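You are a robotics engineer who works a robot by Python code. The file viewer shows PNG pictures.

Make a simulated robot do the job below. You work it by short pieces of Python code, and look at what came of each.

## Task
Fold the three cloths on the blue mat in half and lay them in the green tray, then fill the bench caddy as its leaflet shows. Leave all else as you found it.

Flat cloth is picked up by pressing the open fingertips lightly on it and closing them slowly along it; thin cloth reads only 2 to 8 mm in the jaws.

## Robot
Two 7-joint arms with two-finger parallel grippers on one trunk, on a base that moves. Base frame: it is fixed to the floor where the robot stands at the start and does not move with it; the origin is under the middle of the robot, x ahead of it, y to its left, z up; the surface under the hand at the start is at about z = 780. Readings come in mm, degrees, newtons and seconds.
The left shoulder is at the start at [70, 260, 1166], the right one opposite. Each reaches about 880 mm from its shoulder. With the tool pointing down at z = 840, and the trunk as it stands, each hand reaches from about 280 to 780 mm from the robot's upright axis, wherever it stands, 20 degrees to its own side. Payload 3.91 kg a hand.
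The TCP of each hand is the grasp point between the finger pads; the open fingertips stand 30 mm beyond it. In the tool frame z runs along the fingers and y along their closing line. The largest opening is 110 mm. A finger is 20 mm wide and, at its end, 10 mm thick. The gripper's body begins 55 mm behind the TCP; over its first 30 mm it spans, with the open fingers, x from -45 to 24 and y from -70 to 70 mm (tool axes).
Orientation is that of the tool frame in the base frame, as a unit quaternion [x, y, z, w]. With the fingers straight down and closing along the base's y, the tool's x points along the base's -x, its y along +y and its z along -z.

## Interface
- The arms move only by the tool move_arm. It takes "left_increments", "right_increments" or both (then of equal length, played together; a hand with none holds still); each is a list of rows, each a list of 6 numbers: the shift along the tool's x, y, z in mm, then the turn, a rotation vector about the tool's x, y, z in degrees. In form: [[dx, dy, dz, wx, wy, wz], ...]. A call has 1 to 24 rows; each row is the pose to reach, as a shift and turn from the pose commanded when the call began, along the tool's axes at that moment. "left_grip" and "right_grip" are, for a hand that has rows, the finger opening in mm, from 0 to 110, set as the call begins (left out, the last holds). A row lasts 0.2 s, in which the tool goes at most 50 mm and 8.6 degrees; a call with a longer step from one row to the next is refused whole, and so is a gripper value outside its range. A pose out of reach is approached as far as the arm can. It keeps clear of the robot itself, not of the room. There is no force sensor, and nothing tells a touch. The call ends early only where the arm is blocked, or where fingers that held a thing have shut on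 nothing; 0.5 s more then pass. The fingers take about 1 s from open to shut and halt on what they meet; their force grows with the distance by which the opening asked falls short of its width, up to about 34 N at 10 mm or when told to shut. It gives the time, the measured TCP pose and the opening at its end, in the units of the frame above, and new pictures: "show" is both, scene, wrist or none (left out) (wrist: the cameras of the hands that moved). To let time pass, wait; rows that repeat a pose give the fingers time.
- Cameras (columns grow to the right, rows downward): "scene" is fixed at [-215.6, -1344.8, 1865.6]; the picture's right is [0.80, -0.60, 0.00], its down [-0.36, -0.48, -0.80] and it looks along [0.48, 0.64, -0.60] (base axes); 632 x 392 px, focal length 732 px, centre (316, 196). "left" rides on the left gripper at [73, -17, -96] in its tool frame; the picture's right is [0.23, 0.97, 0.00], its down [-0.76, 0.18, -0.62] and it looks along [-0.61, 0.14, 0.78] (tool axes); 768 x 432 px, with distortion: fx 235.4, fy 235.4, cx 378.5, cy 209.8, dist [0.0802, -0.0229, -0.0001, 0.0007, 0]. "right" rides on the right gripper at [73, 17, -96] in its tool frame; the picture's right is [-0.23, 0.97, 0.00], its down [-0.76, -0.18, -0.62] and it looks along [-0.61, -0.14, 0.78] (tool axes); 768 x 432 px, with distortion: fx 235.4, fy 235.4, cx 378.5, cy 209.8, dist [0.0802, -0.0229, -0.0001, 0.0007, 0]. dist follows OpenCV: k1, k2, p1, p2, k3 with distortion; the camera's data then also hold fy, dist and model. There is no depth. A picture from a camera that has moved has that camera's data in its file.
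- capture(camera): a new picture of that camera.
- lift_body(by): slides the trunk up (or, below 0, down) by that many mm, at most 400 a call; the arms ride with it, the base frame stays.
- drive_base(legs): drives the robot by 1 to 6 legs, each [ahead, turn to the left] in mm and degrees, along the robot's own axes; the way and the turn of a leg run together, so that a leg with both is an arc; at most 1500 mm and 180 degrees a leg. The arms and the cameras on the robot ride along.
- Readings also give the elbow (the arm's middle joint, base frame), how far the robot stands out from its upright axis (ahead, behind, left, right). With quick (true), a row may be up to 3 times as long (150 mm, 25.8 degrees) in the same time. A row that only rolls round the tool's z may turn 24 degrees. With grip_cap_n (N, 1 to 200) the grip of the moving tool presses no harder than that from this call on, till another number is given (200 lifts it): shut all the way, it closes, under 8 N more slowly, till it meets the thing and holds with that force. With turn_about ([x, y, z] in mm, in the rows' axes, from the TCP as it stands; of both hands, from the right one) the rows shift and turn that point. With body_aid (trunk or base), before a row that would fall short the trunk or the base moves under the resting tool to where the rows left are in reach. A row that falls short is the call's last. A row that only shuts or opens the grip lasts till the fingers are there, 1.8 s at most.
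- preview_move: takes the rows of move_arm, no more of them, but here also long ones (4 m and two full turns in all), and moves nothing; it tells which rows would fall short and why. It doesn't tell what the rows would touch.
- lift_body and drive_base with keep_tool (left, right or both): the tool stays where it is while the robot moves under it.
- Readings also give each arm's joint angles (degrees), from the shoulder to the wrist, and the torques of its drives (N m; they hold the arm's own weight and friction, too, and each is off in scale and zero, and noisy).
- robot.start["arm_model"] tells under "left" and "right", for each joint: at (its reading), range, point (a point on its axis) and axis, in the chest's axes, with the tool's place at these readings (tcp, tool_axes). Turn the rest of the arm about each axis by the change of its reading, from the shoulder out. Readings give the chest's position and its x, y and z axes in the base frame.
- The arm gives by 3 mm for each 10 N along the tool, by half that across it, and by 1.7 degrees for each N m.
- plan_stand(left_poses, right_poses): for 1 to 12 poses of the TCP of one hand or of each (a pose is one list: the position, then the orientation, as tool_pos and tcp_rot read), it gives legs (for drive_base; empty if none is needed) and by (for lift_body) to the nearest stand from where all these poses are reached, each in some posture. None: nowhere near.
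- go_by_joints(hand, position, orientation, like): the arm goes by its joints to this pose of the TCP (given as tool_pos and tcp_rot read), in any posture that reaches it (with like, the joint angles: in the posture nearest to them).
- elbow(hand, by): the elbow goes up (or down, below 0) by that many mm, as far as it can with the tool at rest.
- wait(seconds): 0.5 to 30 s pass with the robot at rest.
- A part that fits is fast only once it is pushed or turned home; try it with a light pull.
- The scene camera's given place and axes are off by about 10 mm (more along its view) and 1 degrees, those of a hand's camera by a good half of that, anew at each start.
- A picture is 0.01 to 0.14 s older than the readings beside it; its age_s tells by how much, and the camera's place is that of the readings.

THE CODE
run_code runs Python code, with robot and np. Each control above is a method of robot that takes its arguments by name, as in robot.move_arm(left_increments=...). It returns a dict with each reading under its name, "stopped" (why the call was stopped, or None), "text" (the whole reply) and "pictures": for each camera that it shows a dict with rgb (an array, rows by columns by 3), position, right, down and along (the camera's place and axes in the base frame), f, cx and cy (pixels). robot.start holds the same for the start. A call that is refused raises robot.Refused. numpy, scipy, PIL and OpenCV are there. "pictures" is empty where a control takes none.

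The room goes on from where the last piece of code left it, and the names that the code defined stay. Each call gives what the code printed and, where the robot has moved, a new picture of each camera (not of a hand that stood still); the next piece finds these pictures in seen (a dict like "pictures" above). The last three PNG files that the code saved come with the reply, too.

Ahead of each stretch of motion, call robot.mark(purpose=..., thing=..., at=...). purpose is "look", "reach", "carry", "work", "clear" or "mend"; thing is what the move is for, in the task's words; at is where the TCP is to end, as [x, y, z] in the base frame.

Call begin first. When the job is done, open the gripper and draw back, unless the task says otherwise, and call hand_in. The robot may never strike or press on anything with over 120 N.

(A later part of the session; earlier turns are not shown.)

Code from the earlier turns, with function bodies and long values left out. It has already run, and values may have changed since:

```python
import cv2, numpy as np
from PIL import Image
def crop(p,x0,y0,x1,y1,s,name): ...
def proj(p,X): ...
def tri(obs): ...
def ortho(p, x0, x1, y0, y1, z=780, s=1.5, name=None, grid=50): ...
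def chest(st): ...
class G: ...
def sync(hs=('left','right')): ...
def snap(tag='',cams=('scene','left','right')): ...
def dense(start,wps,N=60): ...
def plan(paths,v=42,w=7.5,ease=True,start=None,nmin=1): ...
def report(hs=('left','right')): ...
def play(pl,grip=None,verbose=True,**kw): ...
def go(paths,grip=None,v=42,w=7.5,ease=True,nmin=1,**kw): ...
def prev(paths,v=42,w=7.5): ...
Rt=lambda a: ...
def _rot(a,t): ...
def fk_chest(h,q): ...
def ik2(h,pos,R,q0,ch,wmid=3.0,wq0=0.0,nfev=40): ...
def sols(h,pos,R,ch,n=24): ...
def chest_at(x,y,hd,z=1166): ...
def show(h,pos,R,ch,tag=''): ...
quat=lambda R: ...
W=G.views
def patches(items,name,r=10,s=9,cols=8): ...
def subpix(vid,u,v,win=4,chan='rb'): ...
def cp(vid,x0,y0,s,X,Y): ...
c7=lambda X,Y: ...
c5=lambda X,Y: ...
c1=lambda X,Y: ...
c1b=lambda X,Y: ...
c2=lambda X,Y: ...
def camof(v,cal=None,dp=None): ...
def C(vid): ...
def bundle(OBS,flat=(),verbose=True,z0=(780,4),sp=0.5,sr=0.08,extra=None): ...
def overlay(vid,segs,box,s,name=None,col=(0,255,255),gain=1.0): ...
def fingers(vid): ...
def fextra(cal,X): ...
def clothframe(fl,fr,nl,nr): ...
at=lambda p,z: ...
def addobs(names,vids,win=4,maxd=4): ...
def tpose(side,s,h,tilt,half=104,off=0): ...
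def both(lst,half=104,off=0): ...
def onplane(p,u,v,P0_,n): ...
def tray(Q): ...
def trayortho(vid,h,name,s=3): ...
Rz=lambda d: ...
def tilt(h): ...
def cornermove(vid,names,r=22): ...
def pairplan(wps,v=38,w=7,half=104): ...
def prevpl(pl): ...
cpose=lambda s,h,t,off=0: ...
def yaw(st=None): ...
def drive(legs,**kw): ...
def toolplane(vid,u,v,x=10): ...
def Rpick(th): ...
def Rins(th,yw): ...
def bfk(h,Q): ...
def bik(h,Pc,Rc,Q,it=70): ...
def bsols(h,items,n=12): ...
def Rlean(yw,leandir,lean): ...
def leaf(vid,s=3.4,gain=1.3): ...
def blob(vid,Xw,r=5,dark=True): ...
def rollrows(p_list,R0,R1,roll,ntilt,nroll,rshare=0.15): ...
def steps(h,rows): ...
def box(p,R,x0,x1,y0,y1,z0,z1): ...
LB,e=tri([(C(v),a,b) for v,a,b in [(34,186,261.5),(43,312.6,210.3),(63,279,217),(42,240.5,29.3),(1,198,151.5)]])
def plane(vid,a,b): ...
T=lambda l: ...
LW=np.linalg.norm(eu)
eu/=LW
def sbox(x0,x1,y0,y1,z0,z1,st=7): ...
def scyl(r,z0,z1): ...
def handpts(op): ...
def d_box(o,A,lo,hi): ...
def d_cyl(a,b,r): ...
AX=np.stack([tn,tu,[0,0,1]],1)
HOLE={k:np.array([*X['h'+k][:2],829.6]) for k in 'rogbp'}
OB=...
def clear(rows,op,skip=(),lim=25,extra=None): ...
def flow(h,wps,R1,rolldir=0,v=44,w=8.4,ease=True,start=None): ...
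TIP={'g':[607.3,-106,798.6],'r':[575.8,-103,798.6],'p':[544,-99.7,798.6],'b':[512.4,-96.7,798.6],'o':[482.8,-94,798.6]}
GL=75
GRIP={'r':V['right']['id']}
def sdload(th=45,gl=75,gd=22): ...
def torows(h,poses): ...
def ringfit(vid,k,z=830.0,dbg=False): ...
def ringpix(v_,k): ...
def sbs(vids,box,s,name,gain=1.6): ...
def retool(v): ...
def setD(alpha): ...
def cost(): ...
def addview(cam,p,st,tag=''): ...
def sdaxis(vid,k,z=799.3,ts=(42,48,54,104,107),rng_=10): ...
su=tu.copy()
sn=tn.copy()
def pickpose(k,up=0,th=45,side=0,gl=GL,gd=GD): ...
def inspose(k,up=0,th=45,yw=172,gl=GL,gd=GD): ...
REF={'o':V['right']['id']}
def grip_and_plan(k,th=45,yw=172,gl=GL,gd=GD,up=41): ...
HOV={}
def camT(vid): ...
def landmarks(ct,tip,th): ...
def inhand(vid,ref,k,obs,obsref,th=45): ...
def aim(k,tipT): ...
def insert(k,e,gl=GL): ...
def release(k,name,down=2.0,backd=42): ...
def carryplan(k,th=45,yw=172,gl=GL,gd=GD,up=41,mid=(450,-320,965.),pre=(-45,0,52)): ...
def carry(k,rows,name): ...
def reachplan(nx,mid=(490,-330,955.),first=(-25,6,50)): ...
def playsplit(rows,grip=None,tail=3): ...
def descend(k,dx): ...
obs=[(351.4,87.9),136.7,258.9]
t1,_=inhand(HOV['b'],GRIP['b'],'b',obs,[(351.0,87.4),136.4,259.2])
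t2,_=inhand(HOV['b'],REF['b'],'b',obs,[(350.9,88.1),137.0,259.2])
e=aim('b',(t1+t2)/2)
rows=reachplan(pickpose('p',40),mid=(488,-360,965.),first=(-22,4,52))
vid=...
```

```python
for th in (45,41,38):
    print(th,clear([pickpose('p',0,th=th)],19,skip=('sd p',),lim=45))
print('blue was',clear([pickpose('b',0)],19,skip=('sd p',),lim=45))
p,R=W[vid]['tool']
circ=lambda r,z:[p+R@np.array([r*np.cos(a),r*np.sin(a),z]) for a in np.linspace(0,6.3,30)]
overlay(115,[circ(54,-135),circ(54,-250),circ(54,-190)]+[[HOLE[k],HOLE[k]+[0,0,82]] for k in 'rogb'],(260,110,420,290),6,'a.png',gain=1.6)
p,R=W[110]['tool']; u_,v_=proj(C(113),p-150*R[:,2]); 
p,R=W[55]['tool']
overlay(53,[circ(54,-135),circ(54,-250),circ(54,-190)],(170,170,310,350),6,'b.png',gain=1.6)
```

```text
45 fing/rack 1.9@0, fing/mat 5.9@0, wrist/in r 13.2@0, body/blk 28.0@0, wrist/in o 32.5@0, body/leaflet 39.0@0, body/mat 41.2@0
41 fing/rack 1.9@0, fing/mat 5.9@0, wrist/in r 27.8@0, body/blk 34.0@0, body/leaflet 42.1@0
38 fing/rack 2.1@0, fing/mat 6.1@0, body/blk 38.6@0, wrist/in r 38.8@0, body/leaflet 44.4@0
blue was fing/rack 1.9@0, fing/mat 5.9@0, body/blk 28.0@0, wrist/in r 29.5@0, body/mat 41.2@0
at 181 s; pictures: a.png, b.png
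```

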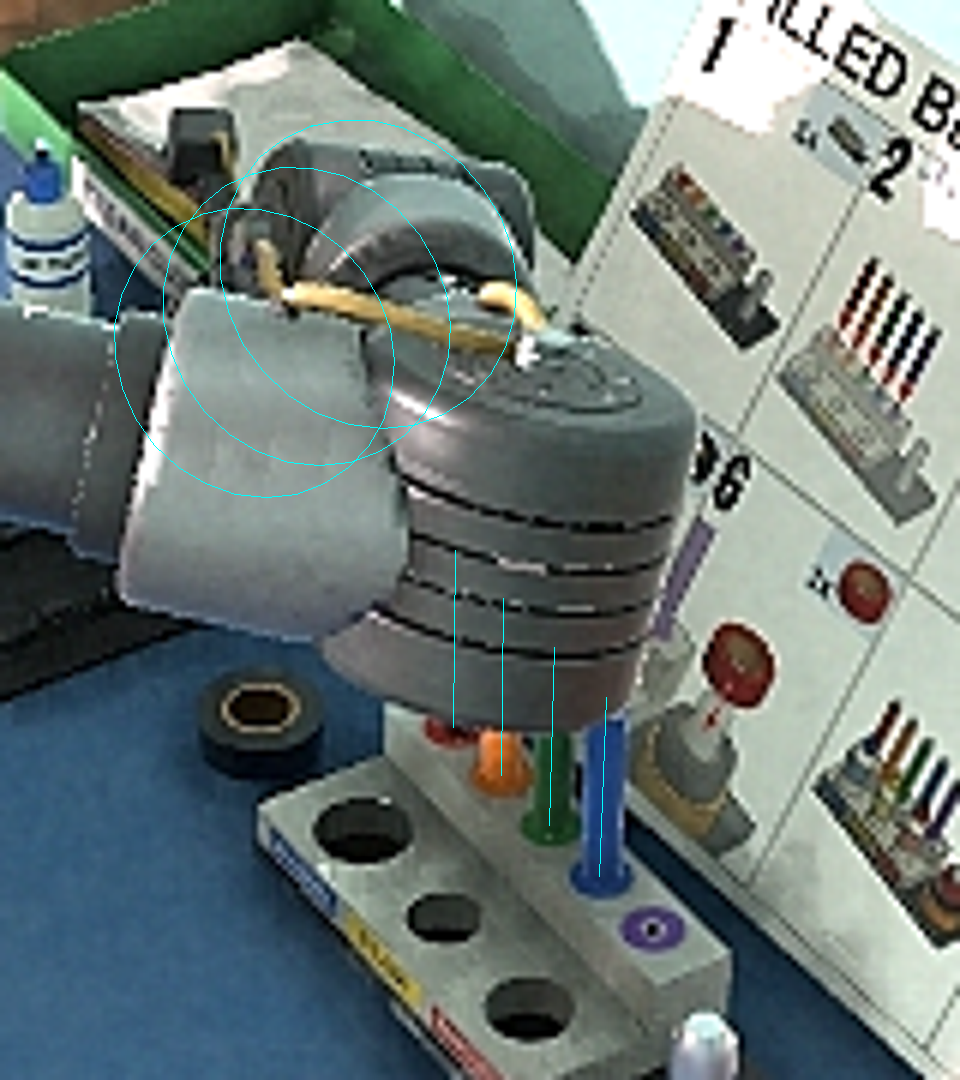

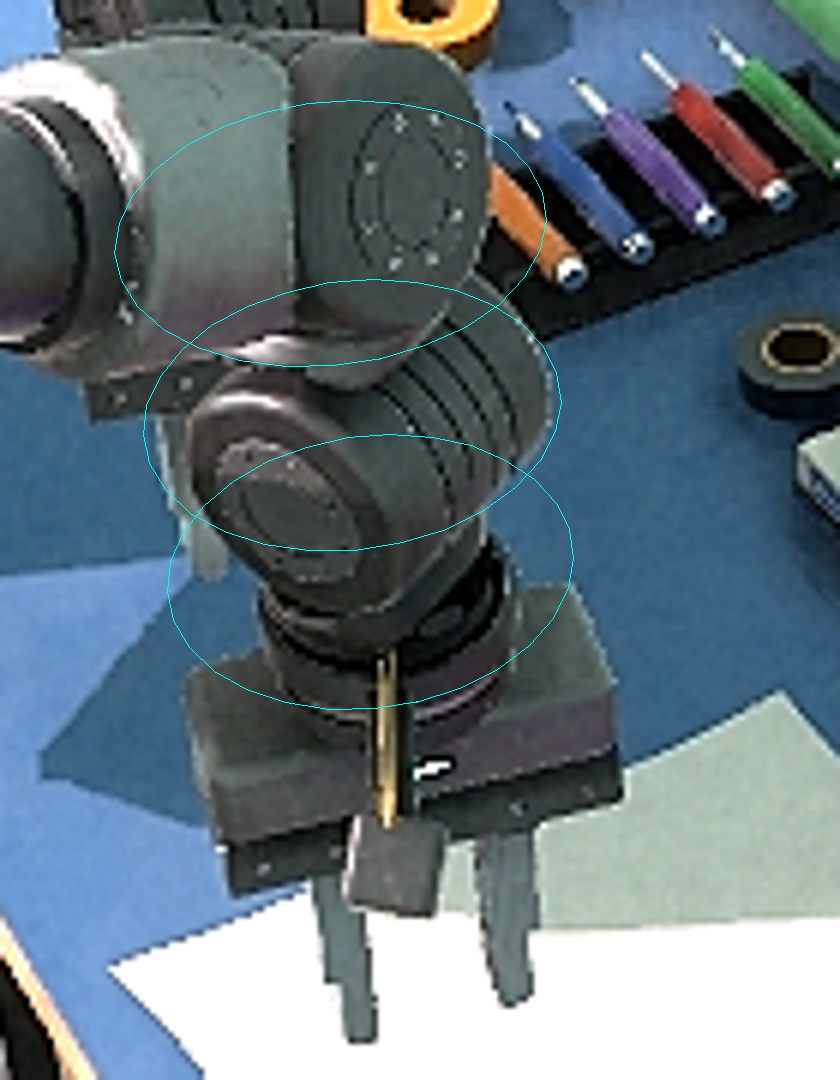

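```python
def descend(k,dx,th=45):
    pk=pickpose(k,th=th); pk=(pk[0]+[dx,0,0],pk[1])
    go({'right':[(pk[0]+[0,0,14],pk[1]),pk]},v=[20,9])
    REF[k]=vid=snap('at sd '+k,('right',))['right']['id']
    p,R=W[vid]['tool']; a=TIP[k]; ax=sdaxis(vid,k,ts=(40,44,48,52)); off=np.mean([x[1] for x in ax[4:]])
    g=R.T@(a-GL*su+off*sn-p); print('grasp point in tool',g,ax); return g
g=descend('p',-0.5,40)
if abs(g[1])<1.3 and 19<g[2]<23:
    play({'right':[G.cmd['right']]},grip={'right':0},grip_cap_n=25)
    GRIP['p']=snap('grip sd p',('right',))['right']['id']; del OB['sd p']
    rows=carryplan('p',40,165,mid=(470,-350,1000),pre=(-38,-4,78)); prevpl({'right':rows+[inspose('p',0,40,165)]})
    print('seated:',clear([inspose('p',0,40,165)],22,lim=40))
```

```text
right pos [ 540.5 -185.4  815.6] err [0.96 1.07 0.21] rerr 0.6 open 18.9 q [71.3, 57.1, -97.2, 113.4, -34.7, -2.3, -116.6] tq [15.74, 2.65, 7.63, 2.57, 1.34, 0.33, 0.0]
t 181.9 chest [35.0, -61.6, 1172.3] base [37.1, -64.5, 11.1] stopped None
views {'right': 117}
grasp point in tool [-0.99 -0.48 20.49] [(12, 0.38), (18, 0.25), (24, 0.08), (30, 0.01), (40, 0.15, 14.7), (44, -0.0, 14.6), (48, 0.05, 14.5), (52, -0.0, 14.4)]
right pos [ 540.6 -185.6  815.7] err [1.06 0.87 0.31] rerr 0.3 open 12.9 q [71.6, 56.9, -97.2, 113.3, -35.3, -2.2, -116.2] tq [15.38, 3.61, 7.1, 2.13, 1.37, 0.43, -0.01]
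t 183.0 chest [35.0, -61.3, 1172.3] base [37.1, -64.5, 11.1] stopped None
views {'right': 118}
28 [9, 14, 17, 23, 27, 27, 25, 20, 21, 21, 20, 19, 18, 18, 21, 25, 27, 27, 25, 22, 16, 10, 7, 24, 25, 18, 11, 6]
load/caddy hi 6.0@25, fing/in b 10.9@25, load/in b 16.3@16, load/in g 19.6@15, load/in o 24.0@14, load/caddy lo 27.0@25, load/in r 30.8@13
29 rows: every row is in reach
seated: fing/in b 11.0@0, fing/caddy hi 26.6@0
at 183 s; pictures: scene, right
```

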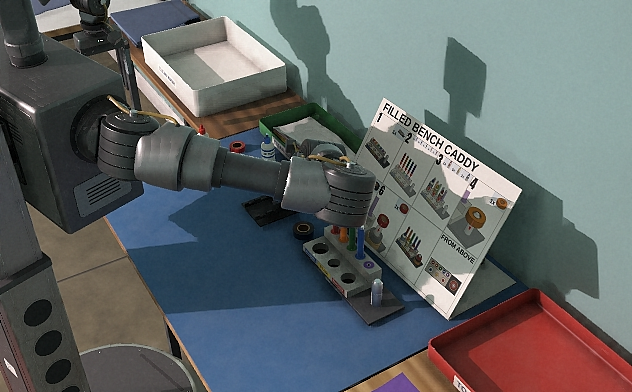

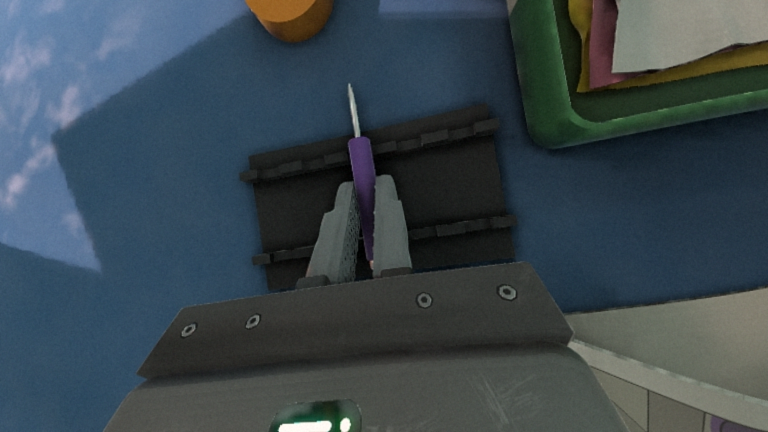

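```python
carry('p',rows,'purple')
sbs([REF['p'],GRIP['p'],HOV['p']],(333,70,395,274),6.6,'a.png',gain=1.4)
crop(W[HOV['p']],325,55,380,110,18,'b.png')
```

```text
right pos [ 527.4 -521.2  924.7] err [-1.9   0.92  0.6 ] rerr 0.3 open 12.9 q [85.1, 97.2, -99.0, 97.1, -44.7, 39.9, 42.7] tq [5.65, 0.51, 8.0, -0.19, 1.18, 0.83, 0.05]
t 189.6 chest [34.8, -61.6, 1172.7] base [37.1, -64.5, 11.1] stopped None
views {'right': 119}
at 190 s; pictures: scene, right, a.png, b.png
```

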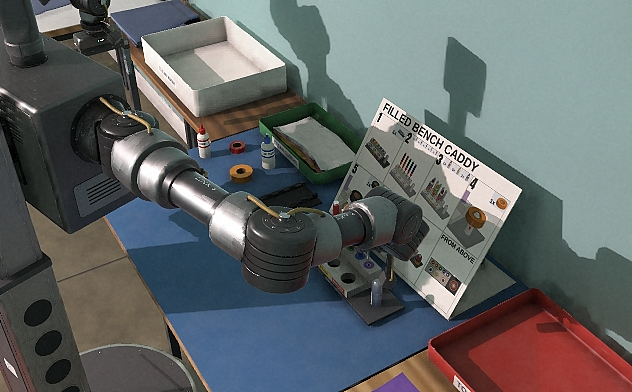

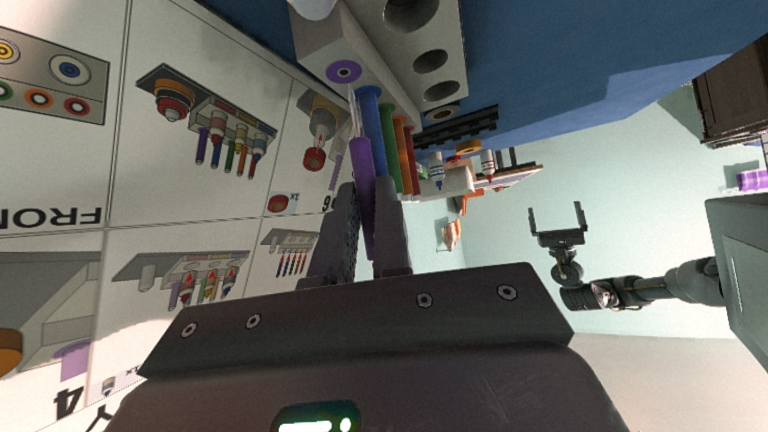

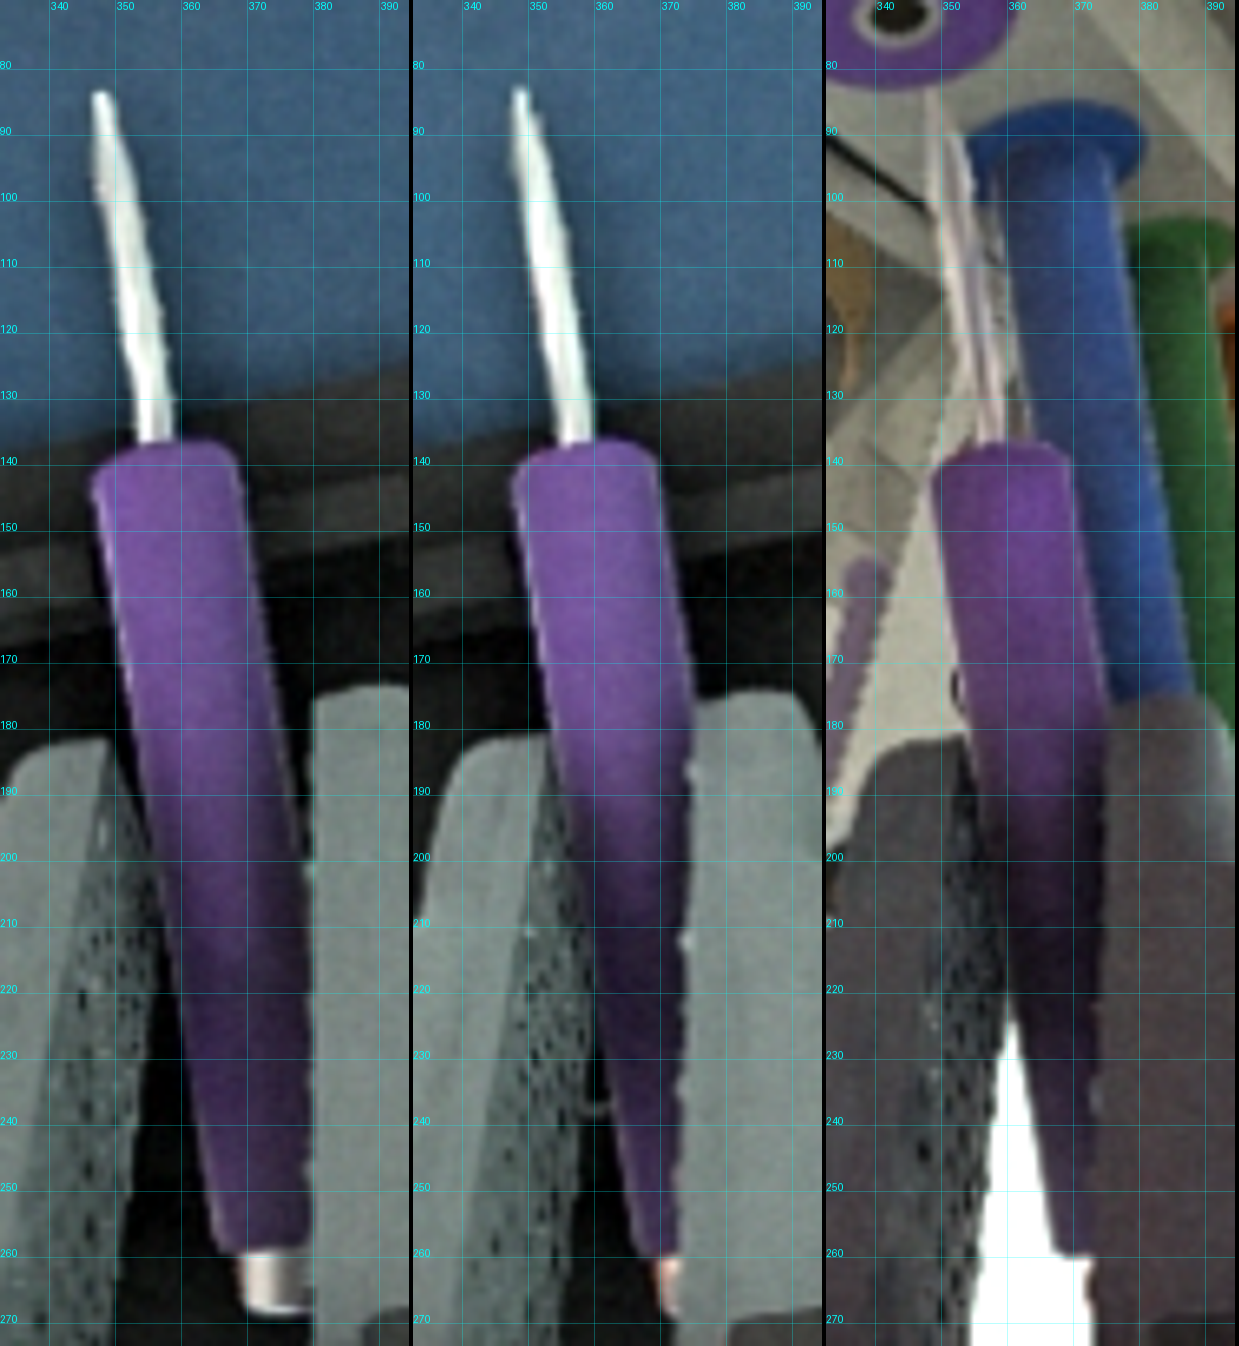

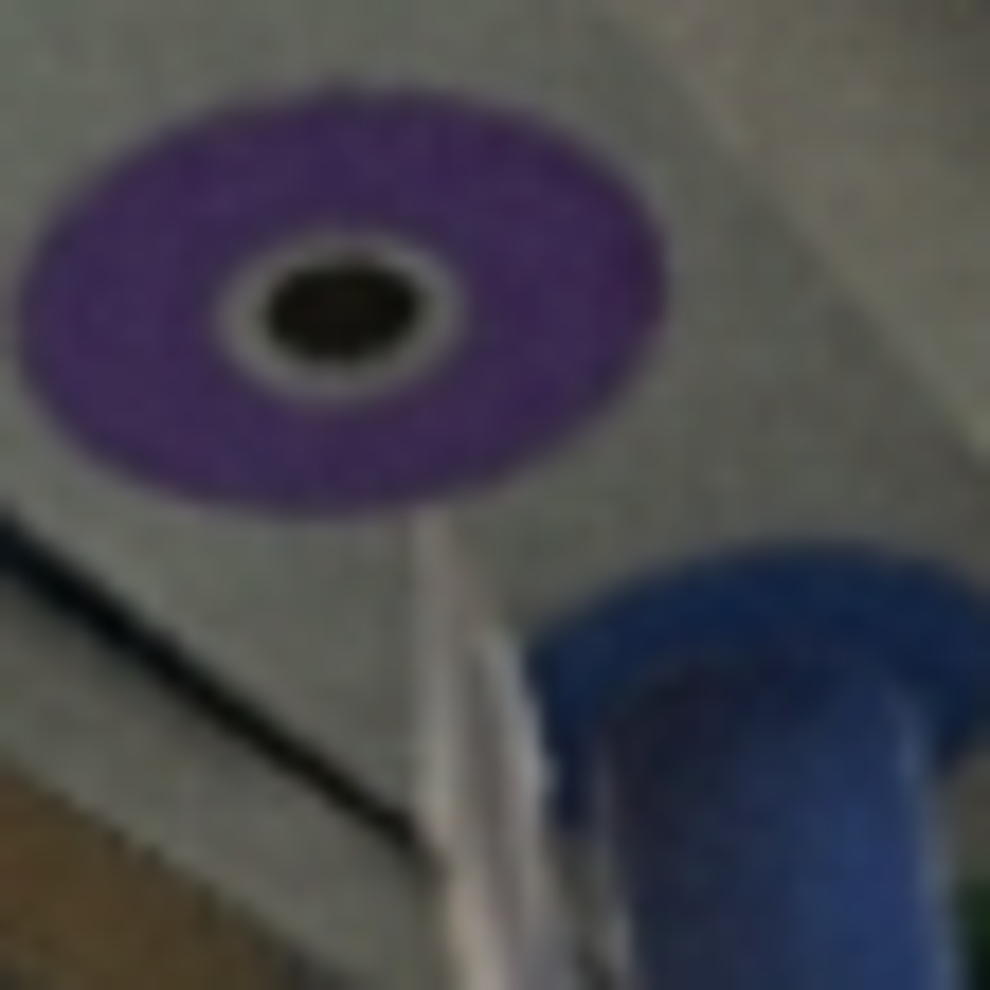

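```python
obs=[(348.6,83.0),136.7,259.8]
t1,_=inhand(HOV['p'],GRIP['p'],'p',obs,[(348.8,82.7),136.5,259.9]); t2,_=inhand(HOV['p'],REF['p'],'p',obs,[(347.6,83.2),136.6,259.0])
e=aim('p',(t1+t2)/2)
if np.hypot(e[0],e[1])<3.5: insert('p',e+[0,0,-0.8])
```

```text
ref tip [56.9   0.   69.03] slide/shift/swing [-0.02 -0.09  0.19] tip [56.66  0.   69.27] on ray [56.71  0.16 69.34]
ref tip [56.71  0.   69.55] slide/shift/swing [-0.26  0.2  -0.42] tip [56.99  0.   68.81] on ray [56.81  0.26 68.72]
tip [ 533.48 -505.87  836.9 ] ring (array([ 535.5, -506.5,  829.6]), np.float64(11.516752375317363), 72) move [ 2.02 -0.63 -7.3 ]
right pos [ 529.6 -522.2  911. ] err [-1.72  0.55 -0.  ] rerr 0.3 open 12.9 q [83.8, 96.2, -100.8, 95.9, -41.8, 40.1, 42.3] tq [5.84, 1.36, 7.48, -0.3, 1.11, 0.76, 0.04]
t 190.9 chest [35.1, -61.6, 1172.7] base [37.1, -64.5, 11.1] stopped None
views {'right': 120}
give -0.6
right pos [ 530.  -522.   883.8] err [-1.32  0.75  0.8 ] rerr 0.3 open 12.9 q [81.0, 94.7, -104.5, 94.3, -35.4, 40.2, 42.3] tq [6.27, 1.69, 7.47, -0.02, 1.1, 0.66, 0.09]
t 192.2 chest [35.0, -61.6, 1172.7] base [37.1, -64.5, 11.1] stopped None
views {'right': 121}
give 0.2
at 192 s; pictures: scene, right, a.png, b.png
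```

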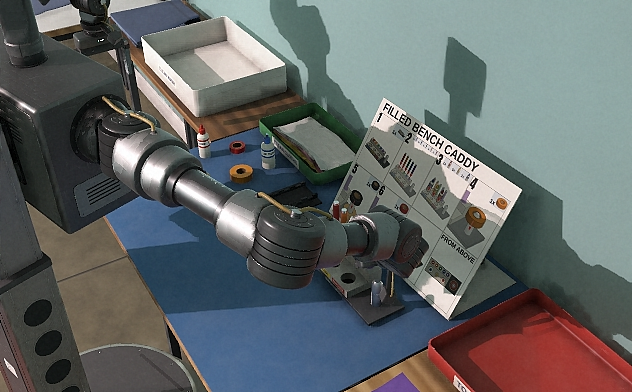

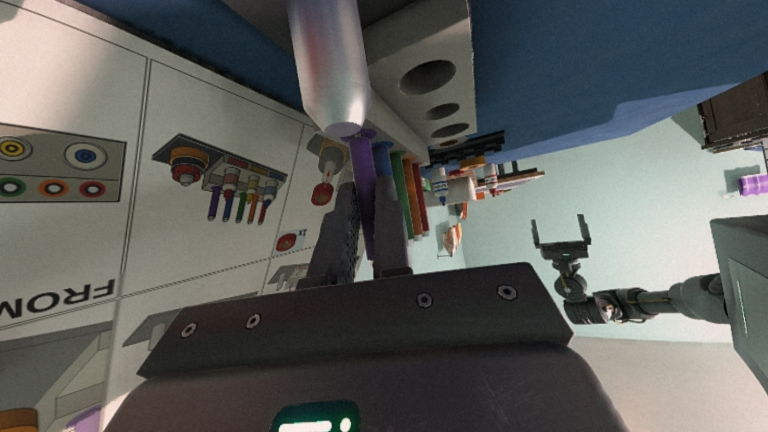

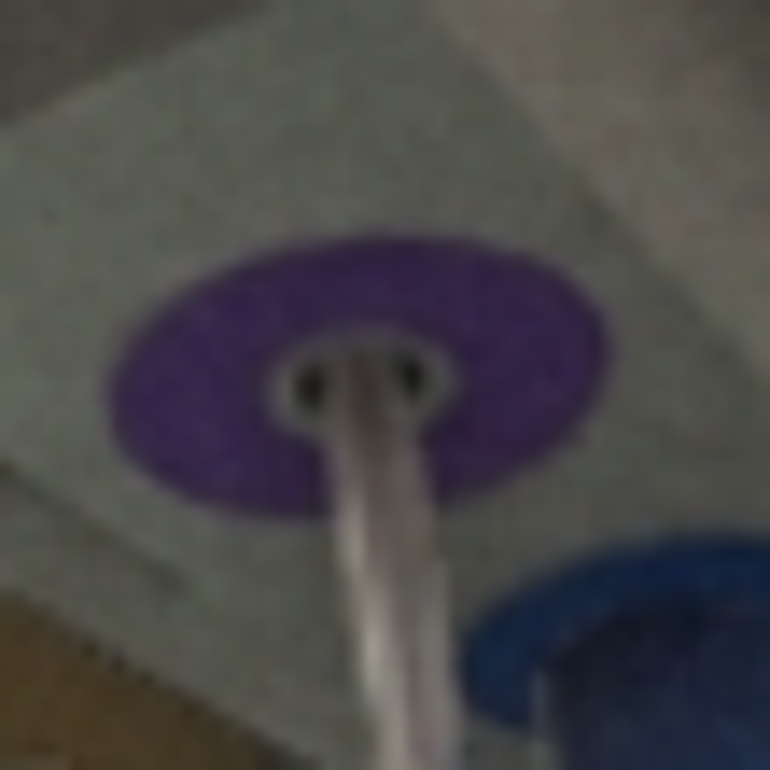

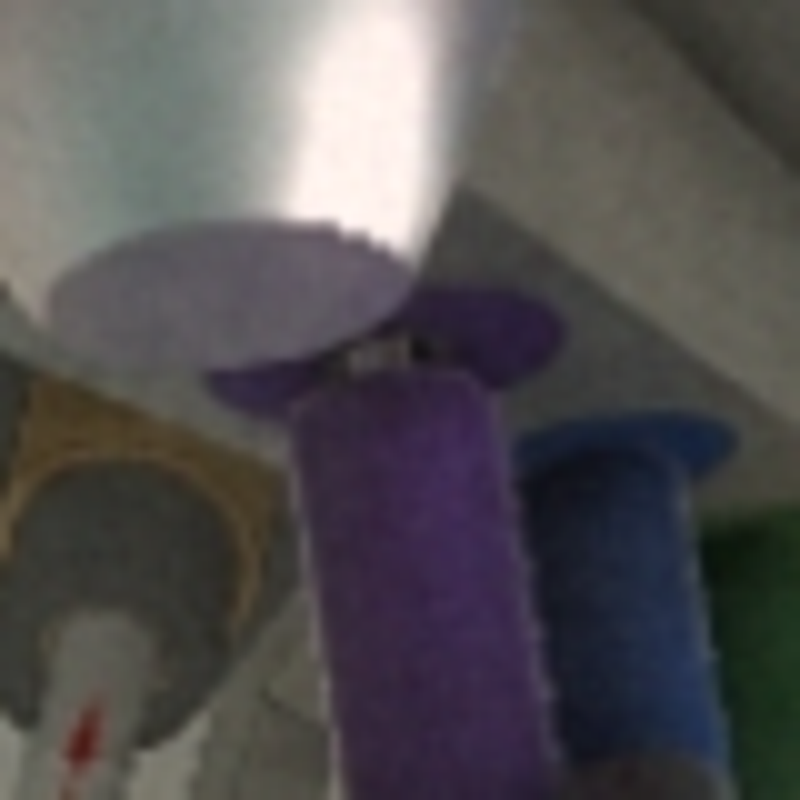

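```python
vid=release('p','purple',down=2.5)
ims=[]
for v_,z in ((2,808),(34,808),(43,808),(63,808),(85,808),(110,808)):
    ortho(C(v_),460,530,-530,-360,z=z,s=4.5,name='t.png',grid=10); ims.append(Image.open('t.png').point(lambda a:min(255,int(a*1.5))).copy())
I=Image.new('RGB',(2*770,3*320))
for i,im in enumerate(ims): I.paste(im,((i%2)*770,(i//2)*320))
I.save('a.png')
ims=[]
for v_,b in ((7,(130,200,225,295)),(33,(5,185,145,285)),(73,(425,160,495,240)),(6,(115,25,245,115)),(72,(535,155,625,245)),(73,(530,240,600,325))):
    x0,y0,x1,y1=b; s=min(500/(x1-x0),440/(y1-y0)); ims.append(Image.fromarray(np.clip(W[v_]['rgb']*1.3,0,255).astype(np.uint8)).crop(b).resize((int((x1-x0)*s),int((y1-y0)*s)),Image.BICUBIC)); print(v_,b,round(s,3))
I=Image.new('RGB',(1500,880))
for i,im in enumerate(ims): I.paste(im,((i%3)*500,(i//3)*440))
I.save('b.png')
```

```text
right pos [ 518.4 -552.1  907.1] err [-1.76  0.83 -0.4 ] rerr 0.3 open 21.9 q [81.2, 97.3, -99.6, 91.3, -44.0, 44.2, 37.3] tq [4.72, 2.15, 7.32, -0.23, 1.01, 0.78, 0.03]
t 195.6 chest [35.0, -61.6, 1172.7] base [37.1, -64.5, 11.1] stopped None
views {'scene': 122, 'right': 123}
7 (130, 200, 225, 295) 4.632
33 (5, 185, 145, 285) 3.571
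73 (425, 160, 495, 240) 5.5
6 (115, 25, 245, 115) 3.846
72 (535, 155, 625, 245) 4.889
73 (530, 240, 600, 325) 5.176
at 196 s; pictures: scene, right, t.png, a.png, b.png
```

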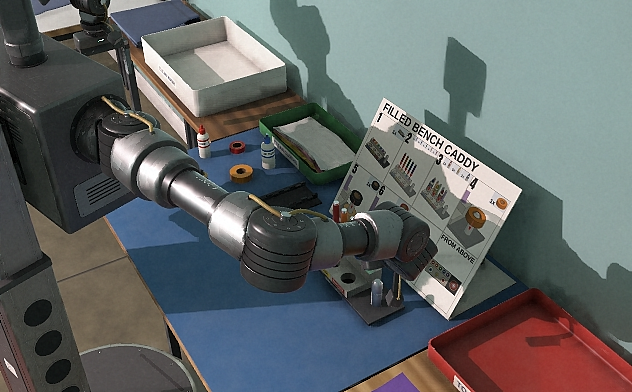

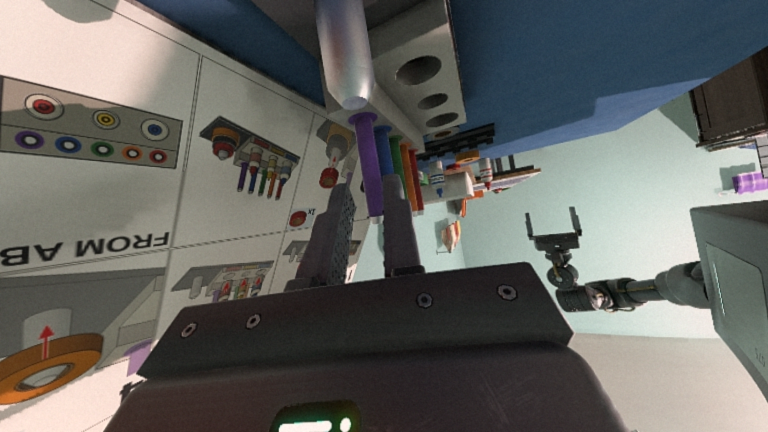

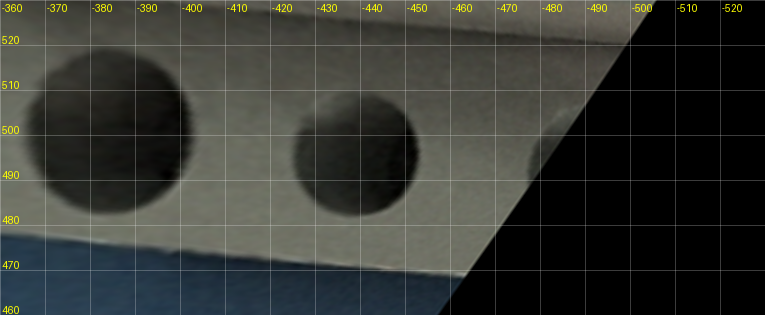

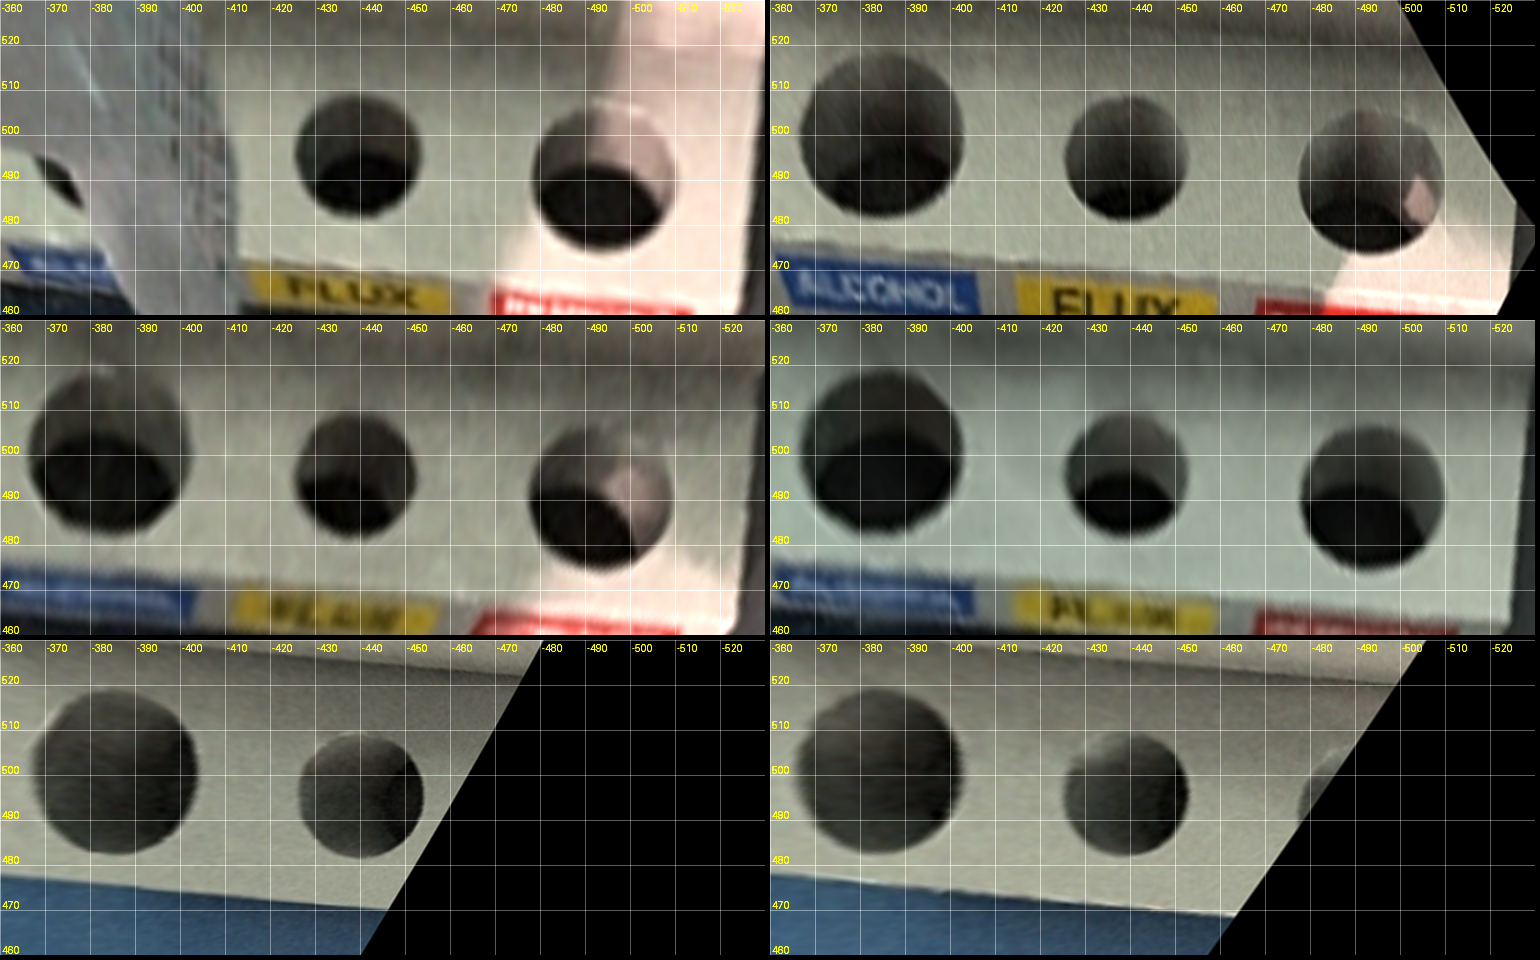

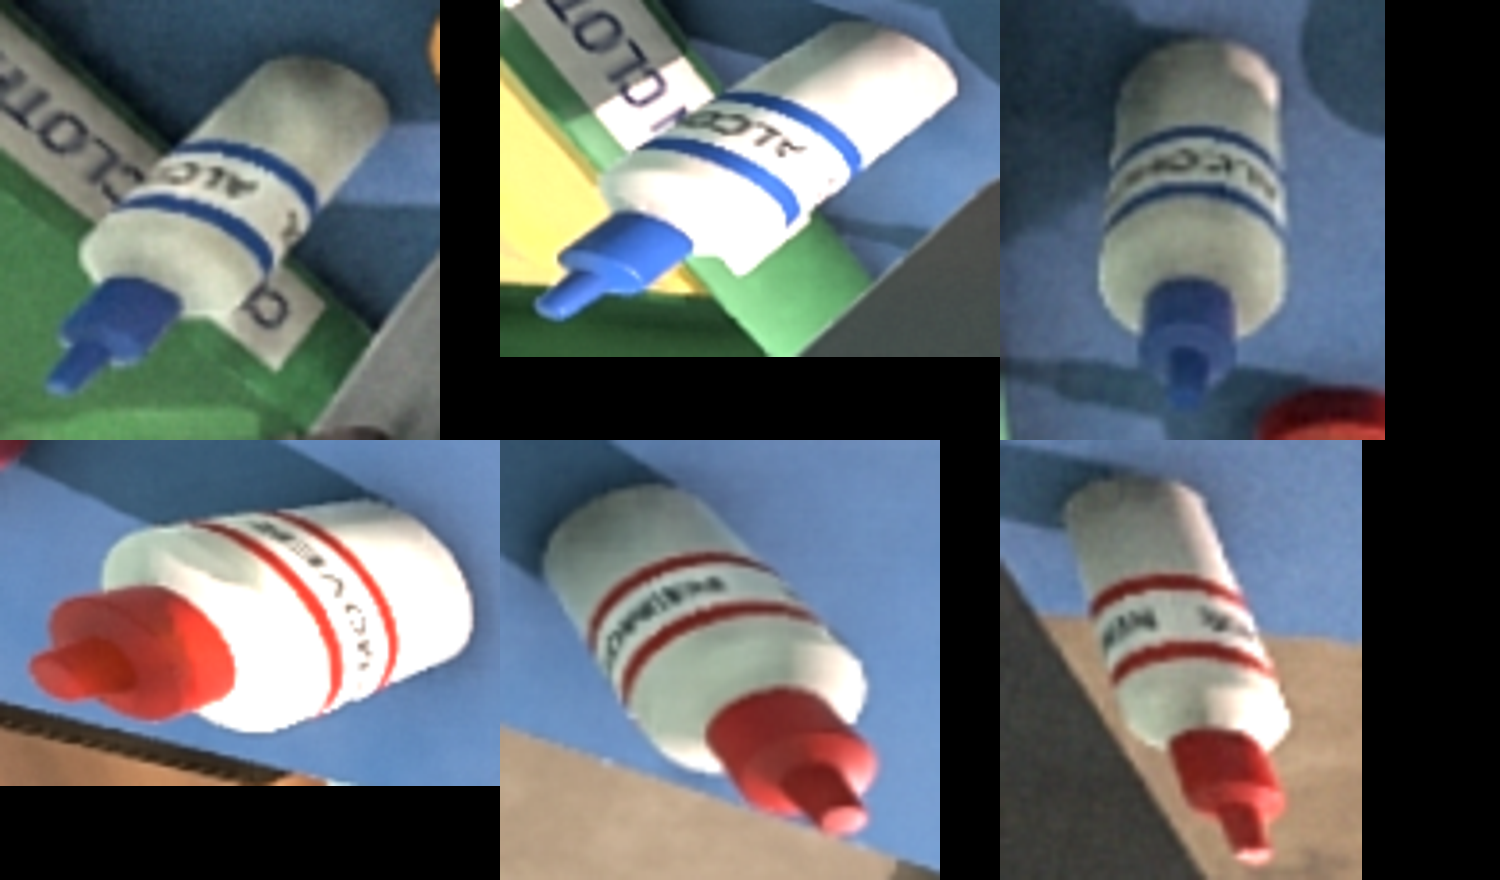

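```python
BT={}
BT['alc'],e=T([cp(7,130,200,4.632,62,385),cp(33,5,185,3.571,48,308),cp(73,425,160,5.5,186,398)]); print(BT['alc'],np.round(e,1))
BT['rem'],e=T([cp(6,115,25,3.846,50,237),cp(72,535,155,4.889,345,380),cp(73,530,240,5.176,253,417)]); print(BT['rem'],np.round(e,1))
BT['flux'],e=T([cp(73,130,0,9,215,258),cp(42,80,80,9,178,374)]); print(BT['flux'],np.round(e,1))
def rings(c,lst): return [[np.array([c[0]+r*np.cos(a),c[1]+r*np.sin(a),z]) for a in np.linspace(0,6.284,40)] for r,z in lst]
DIA={'alc':34,'rem':29.5,'flux':25}
def bmodel(k,c=None,dz=0):
    c=BT[k] if c is None else c; h=BT[k][2]; r=DIA[k]/2
    return rings(c,[(r,780+dz),(r,h-31+dz),(8,h-25+dz),(8,h-11+dz),(3,h+dz)])
I=Image.new('RGB',(1500,1320)); 
for i,(k,v_,b) in enumerate((('alc',7,(130,200,225,295)),('alc',33,(5,185,145,285)),('alc',73,(425,160,495,240)),('rem',6,(115,25,245,115)),('rem',72,(535,155,625,245)),('rem',73,(530,240,600,325)),('flux',73,(140,0,260,60)),('flux',98,(610,165,768,255)),('flux',70,(0,0,190,90)))):
    s=min(500/(b[2]-b[0]),440/(b[3]-b[1])); I.paste(overlay(v_,bmodel(k),b,s,gain=1.3),((i%3)*500,(i//3)*440))
I.save('a.png')
```

```text
[606.13 -20.7  877.22] [0.6 0.6 0.1]
[498.57 122.46 875.62] [0.1 0.3 0.3]
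[ 800.83 -242.6   875.3 ] [0.2 0.2]
at 196 s; pictures: a.png
```

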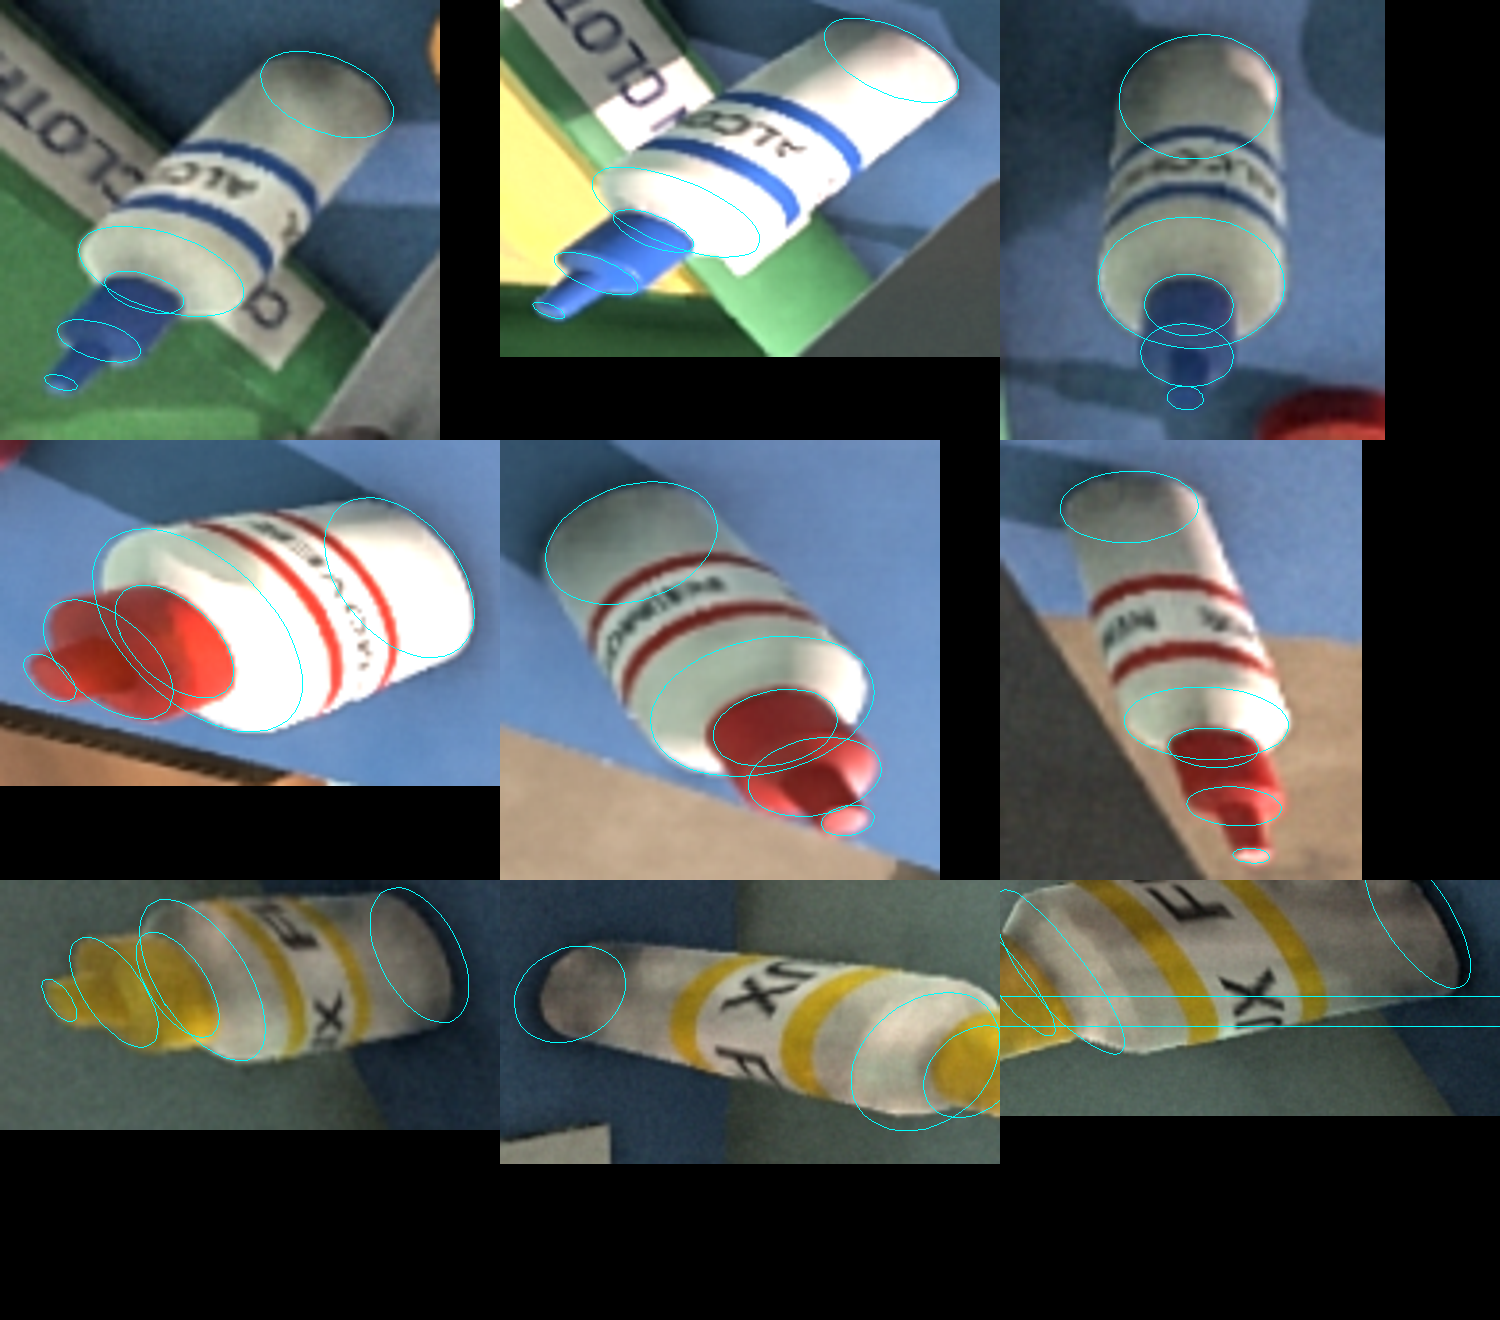

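```python
BT['flux']=np.array([805,-241.5,873.])
WELL={'alc':np.array([500.6,-384.6,808.]),'flux':np.array([495.4,-439,808.]),'rem':np.array([490.3,-493.5,808.])}
def bottleob(c,k,z0): 
    a=d_cyl(at(c,z0),at(c,z0+68),DIA[k]/2); b=d_cyl(at(c,z0+68),at(c,z0+97),8.5); return lambda P_:np.minimum(a(P_),b(P_))
for k in BT: OB[k]=bottleob(BT[k],k,780)
OB['stand']=d_box(LB,np.stack([eu,np.cross([0,0,1],eu),[0,0,1]],1),[0,0,-2],[LW,200,4])
OB['rack']=d_box(np.array([545,-98.5,799.3]),AX,[-85,-122,-20],[80,-27,-2])
OB['caddy lo']=d_box(HOLE['g'],AX,[-71,-86,-50],[15,86,-21.6]); OB['caddy hi']=d_box(HOLE['g'],AX,[-16,-86,-50],[15,86,0])
def bpose(c,z0,d,lean,hg=50,gd=12,camside=1):
    R=Rlean(d+180 if camside>0 else d,d,lean); return at(c,z0+hg)-gd*R[:,2],R
def mind(pose,op,skip=()):
    hp=handpts(op); P_=np.vstack(list(hp.values()))@pose[1].T+pose[0]; ds={n:f(P_).min() for n,f in OB.items() if n not in skip}; n=min(ds,key=ds.get); return round(ds[n]),n
chn=chest(G.st)
def scan(c,z0,ds,lean,op,skip,camside=1):
    ps=[bpose(c,z0,d,lean,camside=camside) for d in ds]; Q,m=bsols('right',[(p,R,chn) for p,R in ps],30); m=np.where((Q[:,:,0]>50)&(Q[:,:,2]<-50),m,-1)
    for d,ps_,q,mm in zip(ds,ps,Q,m): print('   dir',d,'lean',lean,mind(ps_,op,skip),'margin',round(mm.max()),q[mm.argmax()].round().astype(int).tolist() if mm.max()>0 else '')
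for lean in (25,35):
    print('flux'); scan(BT['flux'],780,[-5,-20,-35,-50,-65],lean,40,('flux',))
    print('alc'); scan(BT['alc'],780,[20,45,70,90],lean,48,('alc',))
    print('rem'); scan(BT['rem'],780,[45,70,90],lean,44,('rem',))
    print('well alc'); scan(WELL['alc'],785,[-5,10,25,45],lean,42,('caddy lo',))
    print('well rem'); scan(WELL['rem'],785,[-5,10,25,45],lean,38,('caddy lo',))
```

```text
flux
   dir -5 lean 25 (-1, 'leaflet') margin 28 [89, 27, -111, 64, -56, -12, 144]
   dir -20 lean 25 (4, 'wall') margin 17 [85, 24, -99, 57, -67, -20, 153]
   dir -35 lean 25 (-9, 'wall') margin 9 [81, 18, -85, 44, -75, -31, 158]
   dir -50 lean 25 (-19, 'wall') margin 7 [93, 6, -139, 42, -62, 12, -165]
   dir -65 lean 25 (-25, 'wall') margin -1 
alc
   dir 20 lean 25 (23, 'tray') margin 8 [86, 13, -102, 98, -71, -30, 164]
   dir 45 lean 25 (16, 'tray') margin 32 [94, 17, -115, 101, -48, -19, 136]
   dir 70 lean 25 (15, 'tray') margin 31 [93, 21, -116, 97, -41, -7, 105]
   dir 90 lean 25 (18, 'tray') margin 36 [89, 23, -107, 90, -48, 3, 79]
rem
   dir 45 lean 25 (29, 'mat') margin 18 [88, -5, -105, 96, -65, -27, 154]
   dir 70 lean 25 (29, 'mat') margin 24 [86, 1, -103, 96, -56, -19, 121]
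   dir 90 lean 25 (29, 'mat') margin 27 [84, 4, -99, 92, -55, -10, 95]
well alc
   dir -5 lean 25 (13, 'caddy hi') margin 0 [103, 65, -132, 138, -61, -43, 172]
   dir 10 lean 25 (5, 'caddy hi') margin 7 [93, 75, -117, 137, -57, -38, 143]
   dir 25 lean 25 (-1, 'caddy hi') margin 10 [93, 80, -116, 134, -49, -30, 118]
   dir 45 lean 25 (-5, 'caddy hi') margin 15 [92, 83, -114, 129, -46, -17, 93]
well rem
   dir -5 lean 25 (13, 'caddy hi') margin 13 [93, 92, -114, 131, -56, -33, 136]
   dir 10 lean 25 (6, 'caddy hi') margin 16 [94, 96, -115, 128, -50, -25, 114]
   dir 25 lean 25 (1, 'caddy hi') margin 20 [96, 98, -116, 124, -48, -16, 95]
   dir 45 lean 25 (-3, 'caddy hi') margin 25 [97, 97, -116, 119, -50, -3, 73]
flux
   dir -5 lean 35 (-2, 'leaflet') margin 30 [83, 33, -100, 73, -54, -30, 141]
   dir -20 lean 35 (5, 'wall') margin 15 [74, 27, -79, 65, -69, -45, 147]
   dir -35 lean 35 (0, 'wall') margin 5 [96, 11, -139, 62, -56, -8, -167]
   dir -50 lean 35 (-9, 'wall') margin 10 [91, 5, -136, 45, -67, -2, -162]
   dir -65 lean 35 (-18, 'wall') margin -1 
alc
   dir 20 lean 35 (21, 'tray') margin 7 [81, 15, -98, 104, -73, -45, 165]
   dir 45 lean 35 (14, 'tray') margin 33 [90, 23, -114, 107, -41, -32, 130]
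   dir 70 lean 35 (15, 'tray') margin 40 [85, 29, -107, 101, -36, -14, 96]
   dir 90 lean 35 (18, 'tray') margin 43 [84, 28, -104, 93, -39, 4, 74]
rem
   dir 45 lean 35 (30, 'mat') margin 19 [83, -2, -103, 102, -64, -42, 153]
   dir 70 lean 35 (30, 'mat') margin 27 [89, 4, -113, 103, -37, -26, 120]
   dir 90 lean 35 (30, 'mat') margin 33 [81, 10, -100, 97, -44, -13, 90]
well alc
   dir -5 lean 35 (11, 'caddy hi') margin 2 [101, 64, -138, 141, -54, -60, 170]
   dir 10 lean 35 (3, 'caddy hi') margin 5 [84, 81, -115, 139, -38, -49, 125]
   dir 25 lean 35 (-2, 'caddy hi') margin 8 [82, 87, -114, 136, -29, -35, 101]
   dir 45 lean 35 (-4, 'caddy hi') margin 15 [82, 90, -112, 129, -30, -16, 81]
well rem
   dir -5 lean 35 (11, 'caddy hi') margin 10 [59, 96, -93, 134, -31, -44, 122]
   dir 10 lean 35 (4, 'caddy hi') margin 14 [84, 101, -116, 130, -28, -30, 100]
   dir 25 lean 35 (-1, 'caddy hi') margin 19 [92, 103, -120, 125, -31, -16, 85]
   dir 45 lean 35 (-4, 'caddy hi') margin 26 [94, 102, -118, 118, -36, 2, 66]
at 196 s; pictures: none, as the robot has not moved
```

```python
import inspect
v=snap('ctx')
Image.fromarray(v['scene']['rgb']).resize((1264,784),Image.BICUBIC).save('s.png')
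Image.fromarray(v['right']['rgb']).resize((1536,864),Image.BICUBIC).save('r.png')
Image.fromarray(v['left']['rgb']).resize((1536,864),Image.BICUBIC).save('l.png')
```

```text
views {'scene': 124, 'left': 125, 'right': 126}
at 196 s; pictures: s.png, r.png, l.png
```

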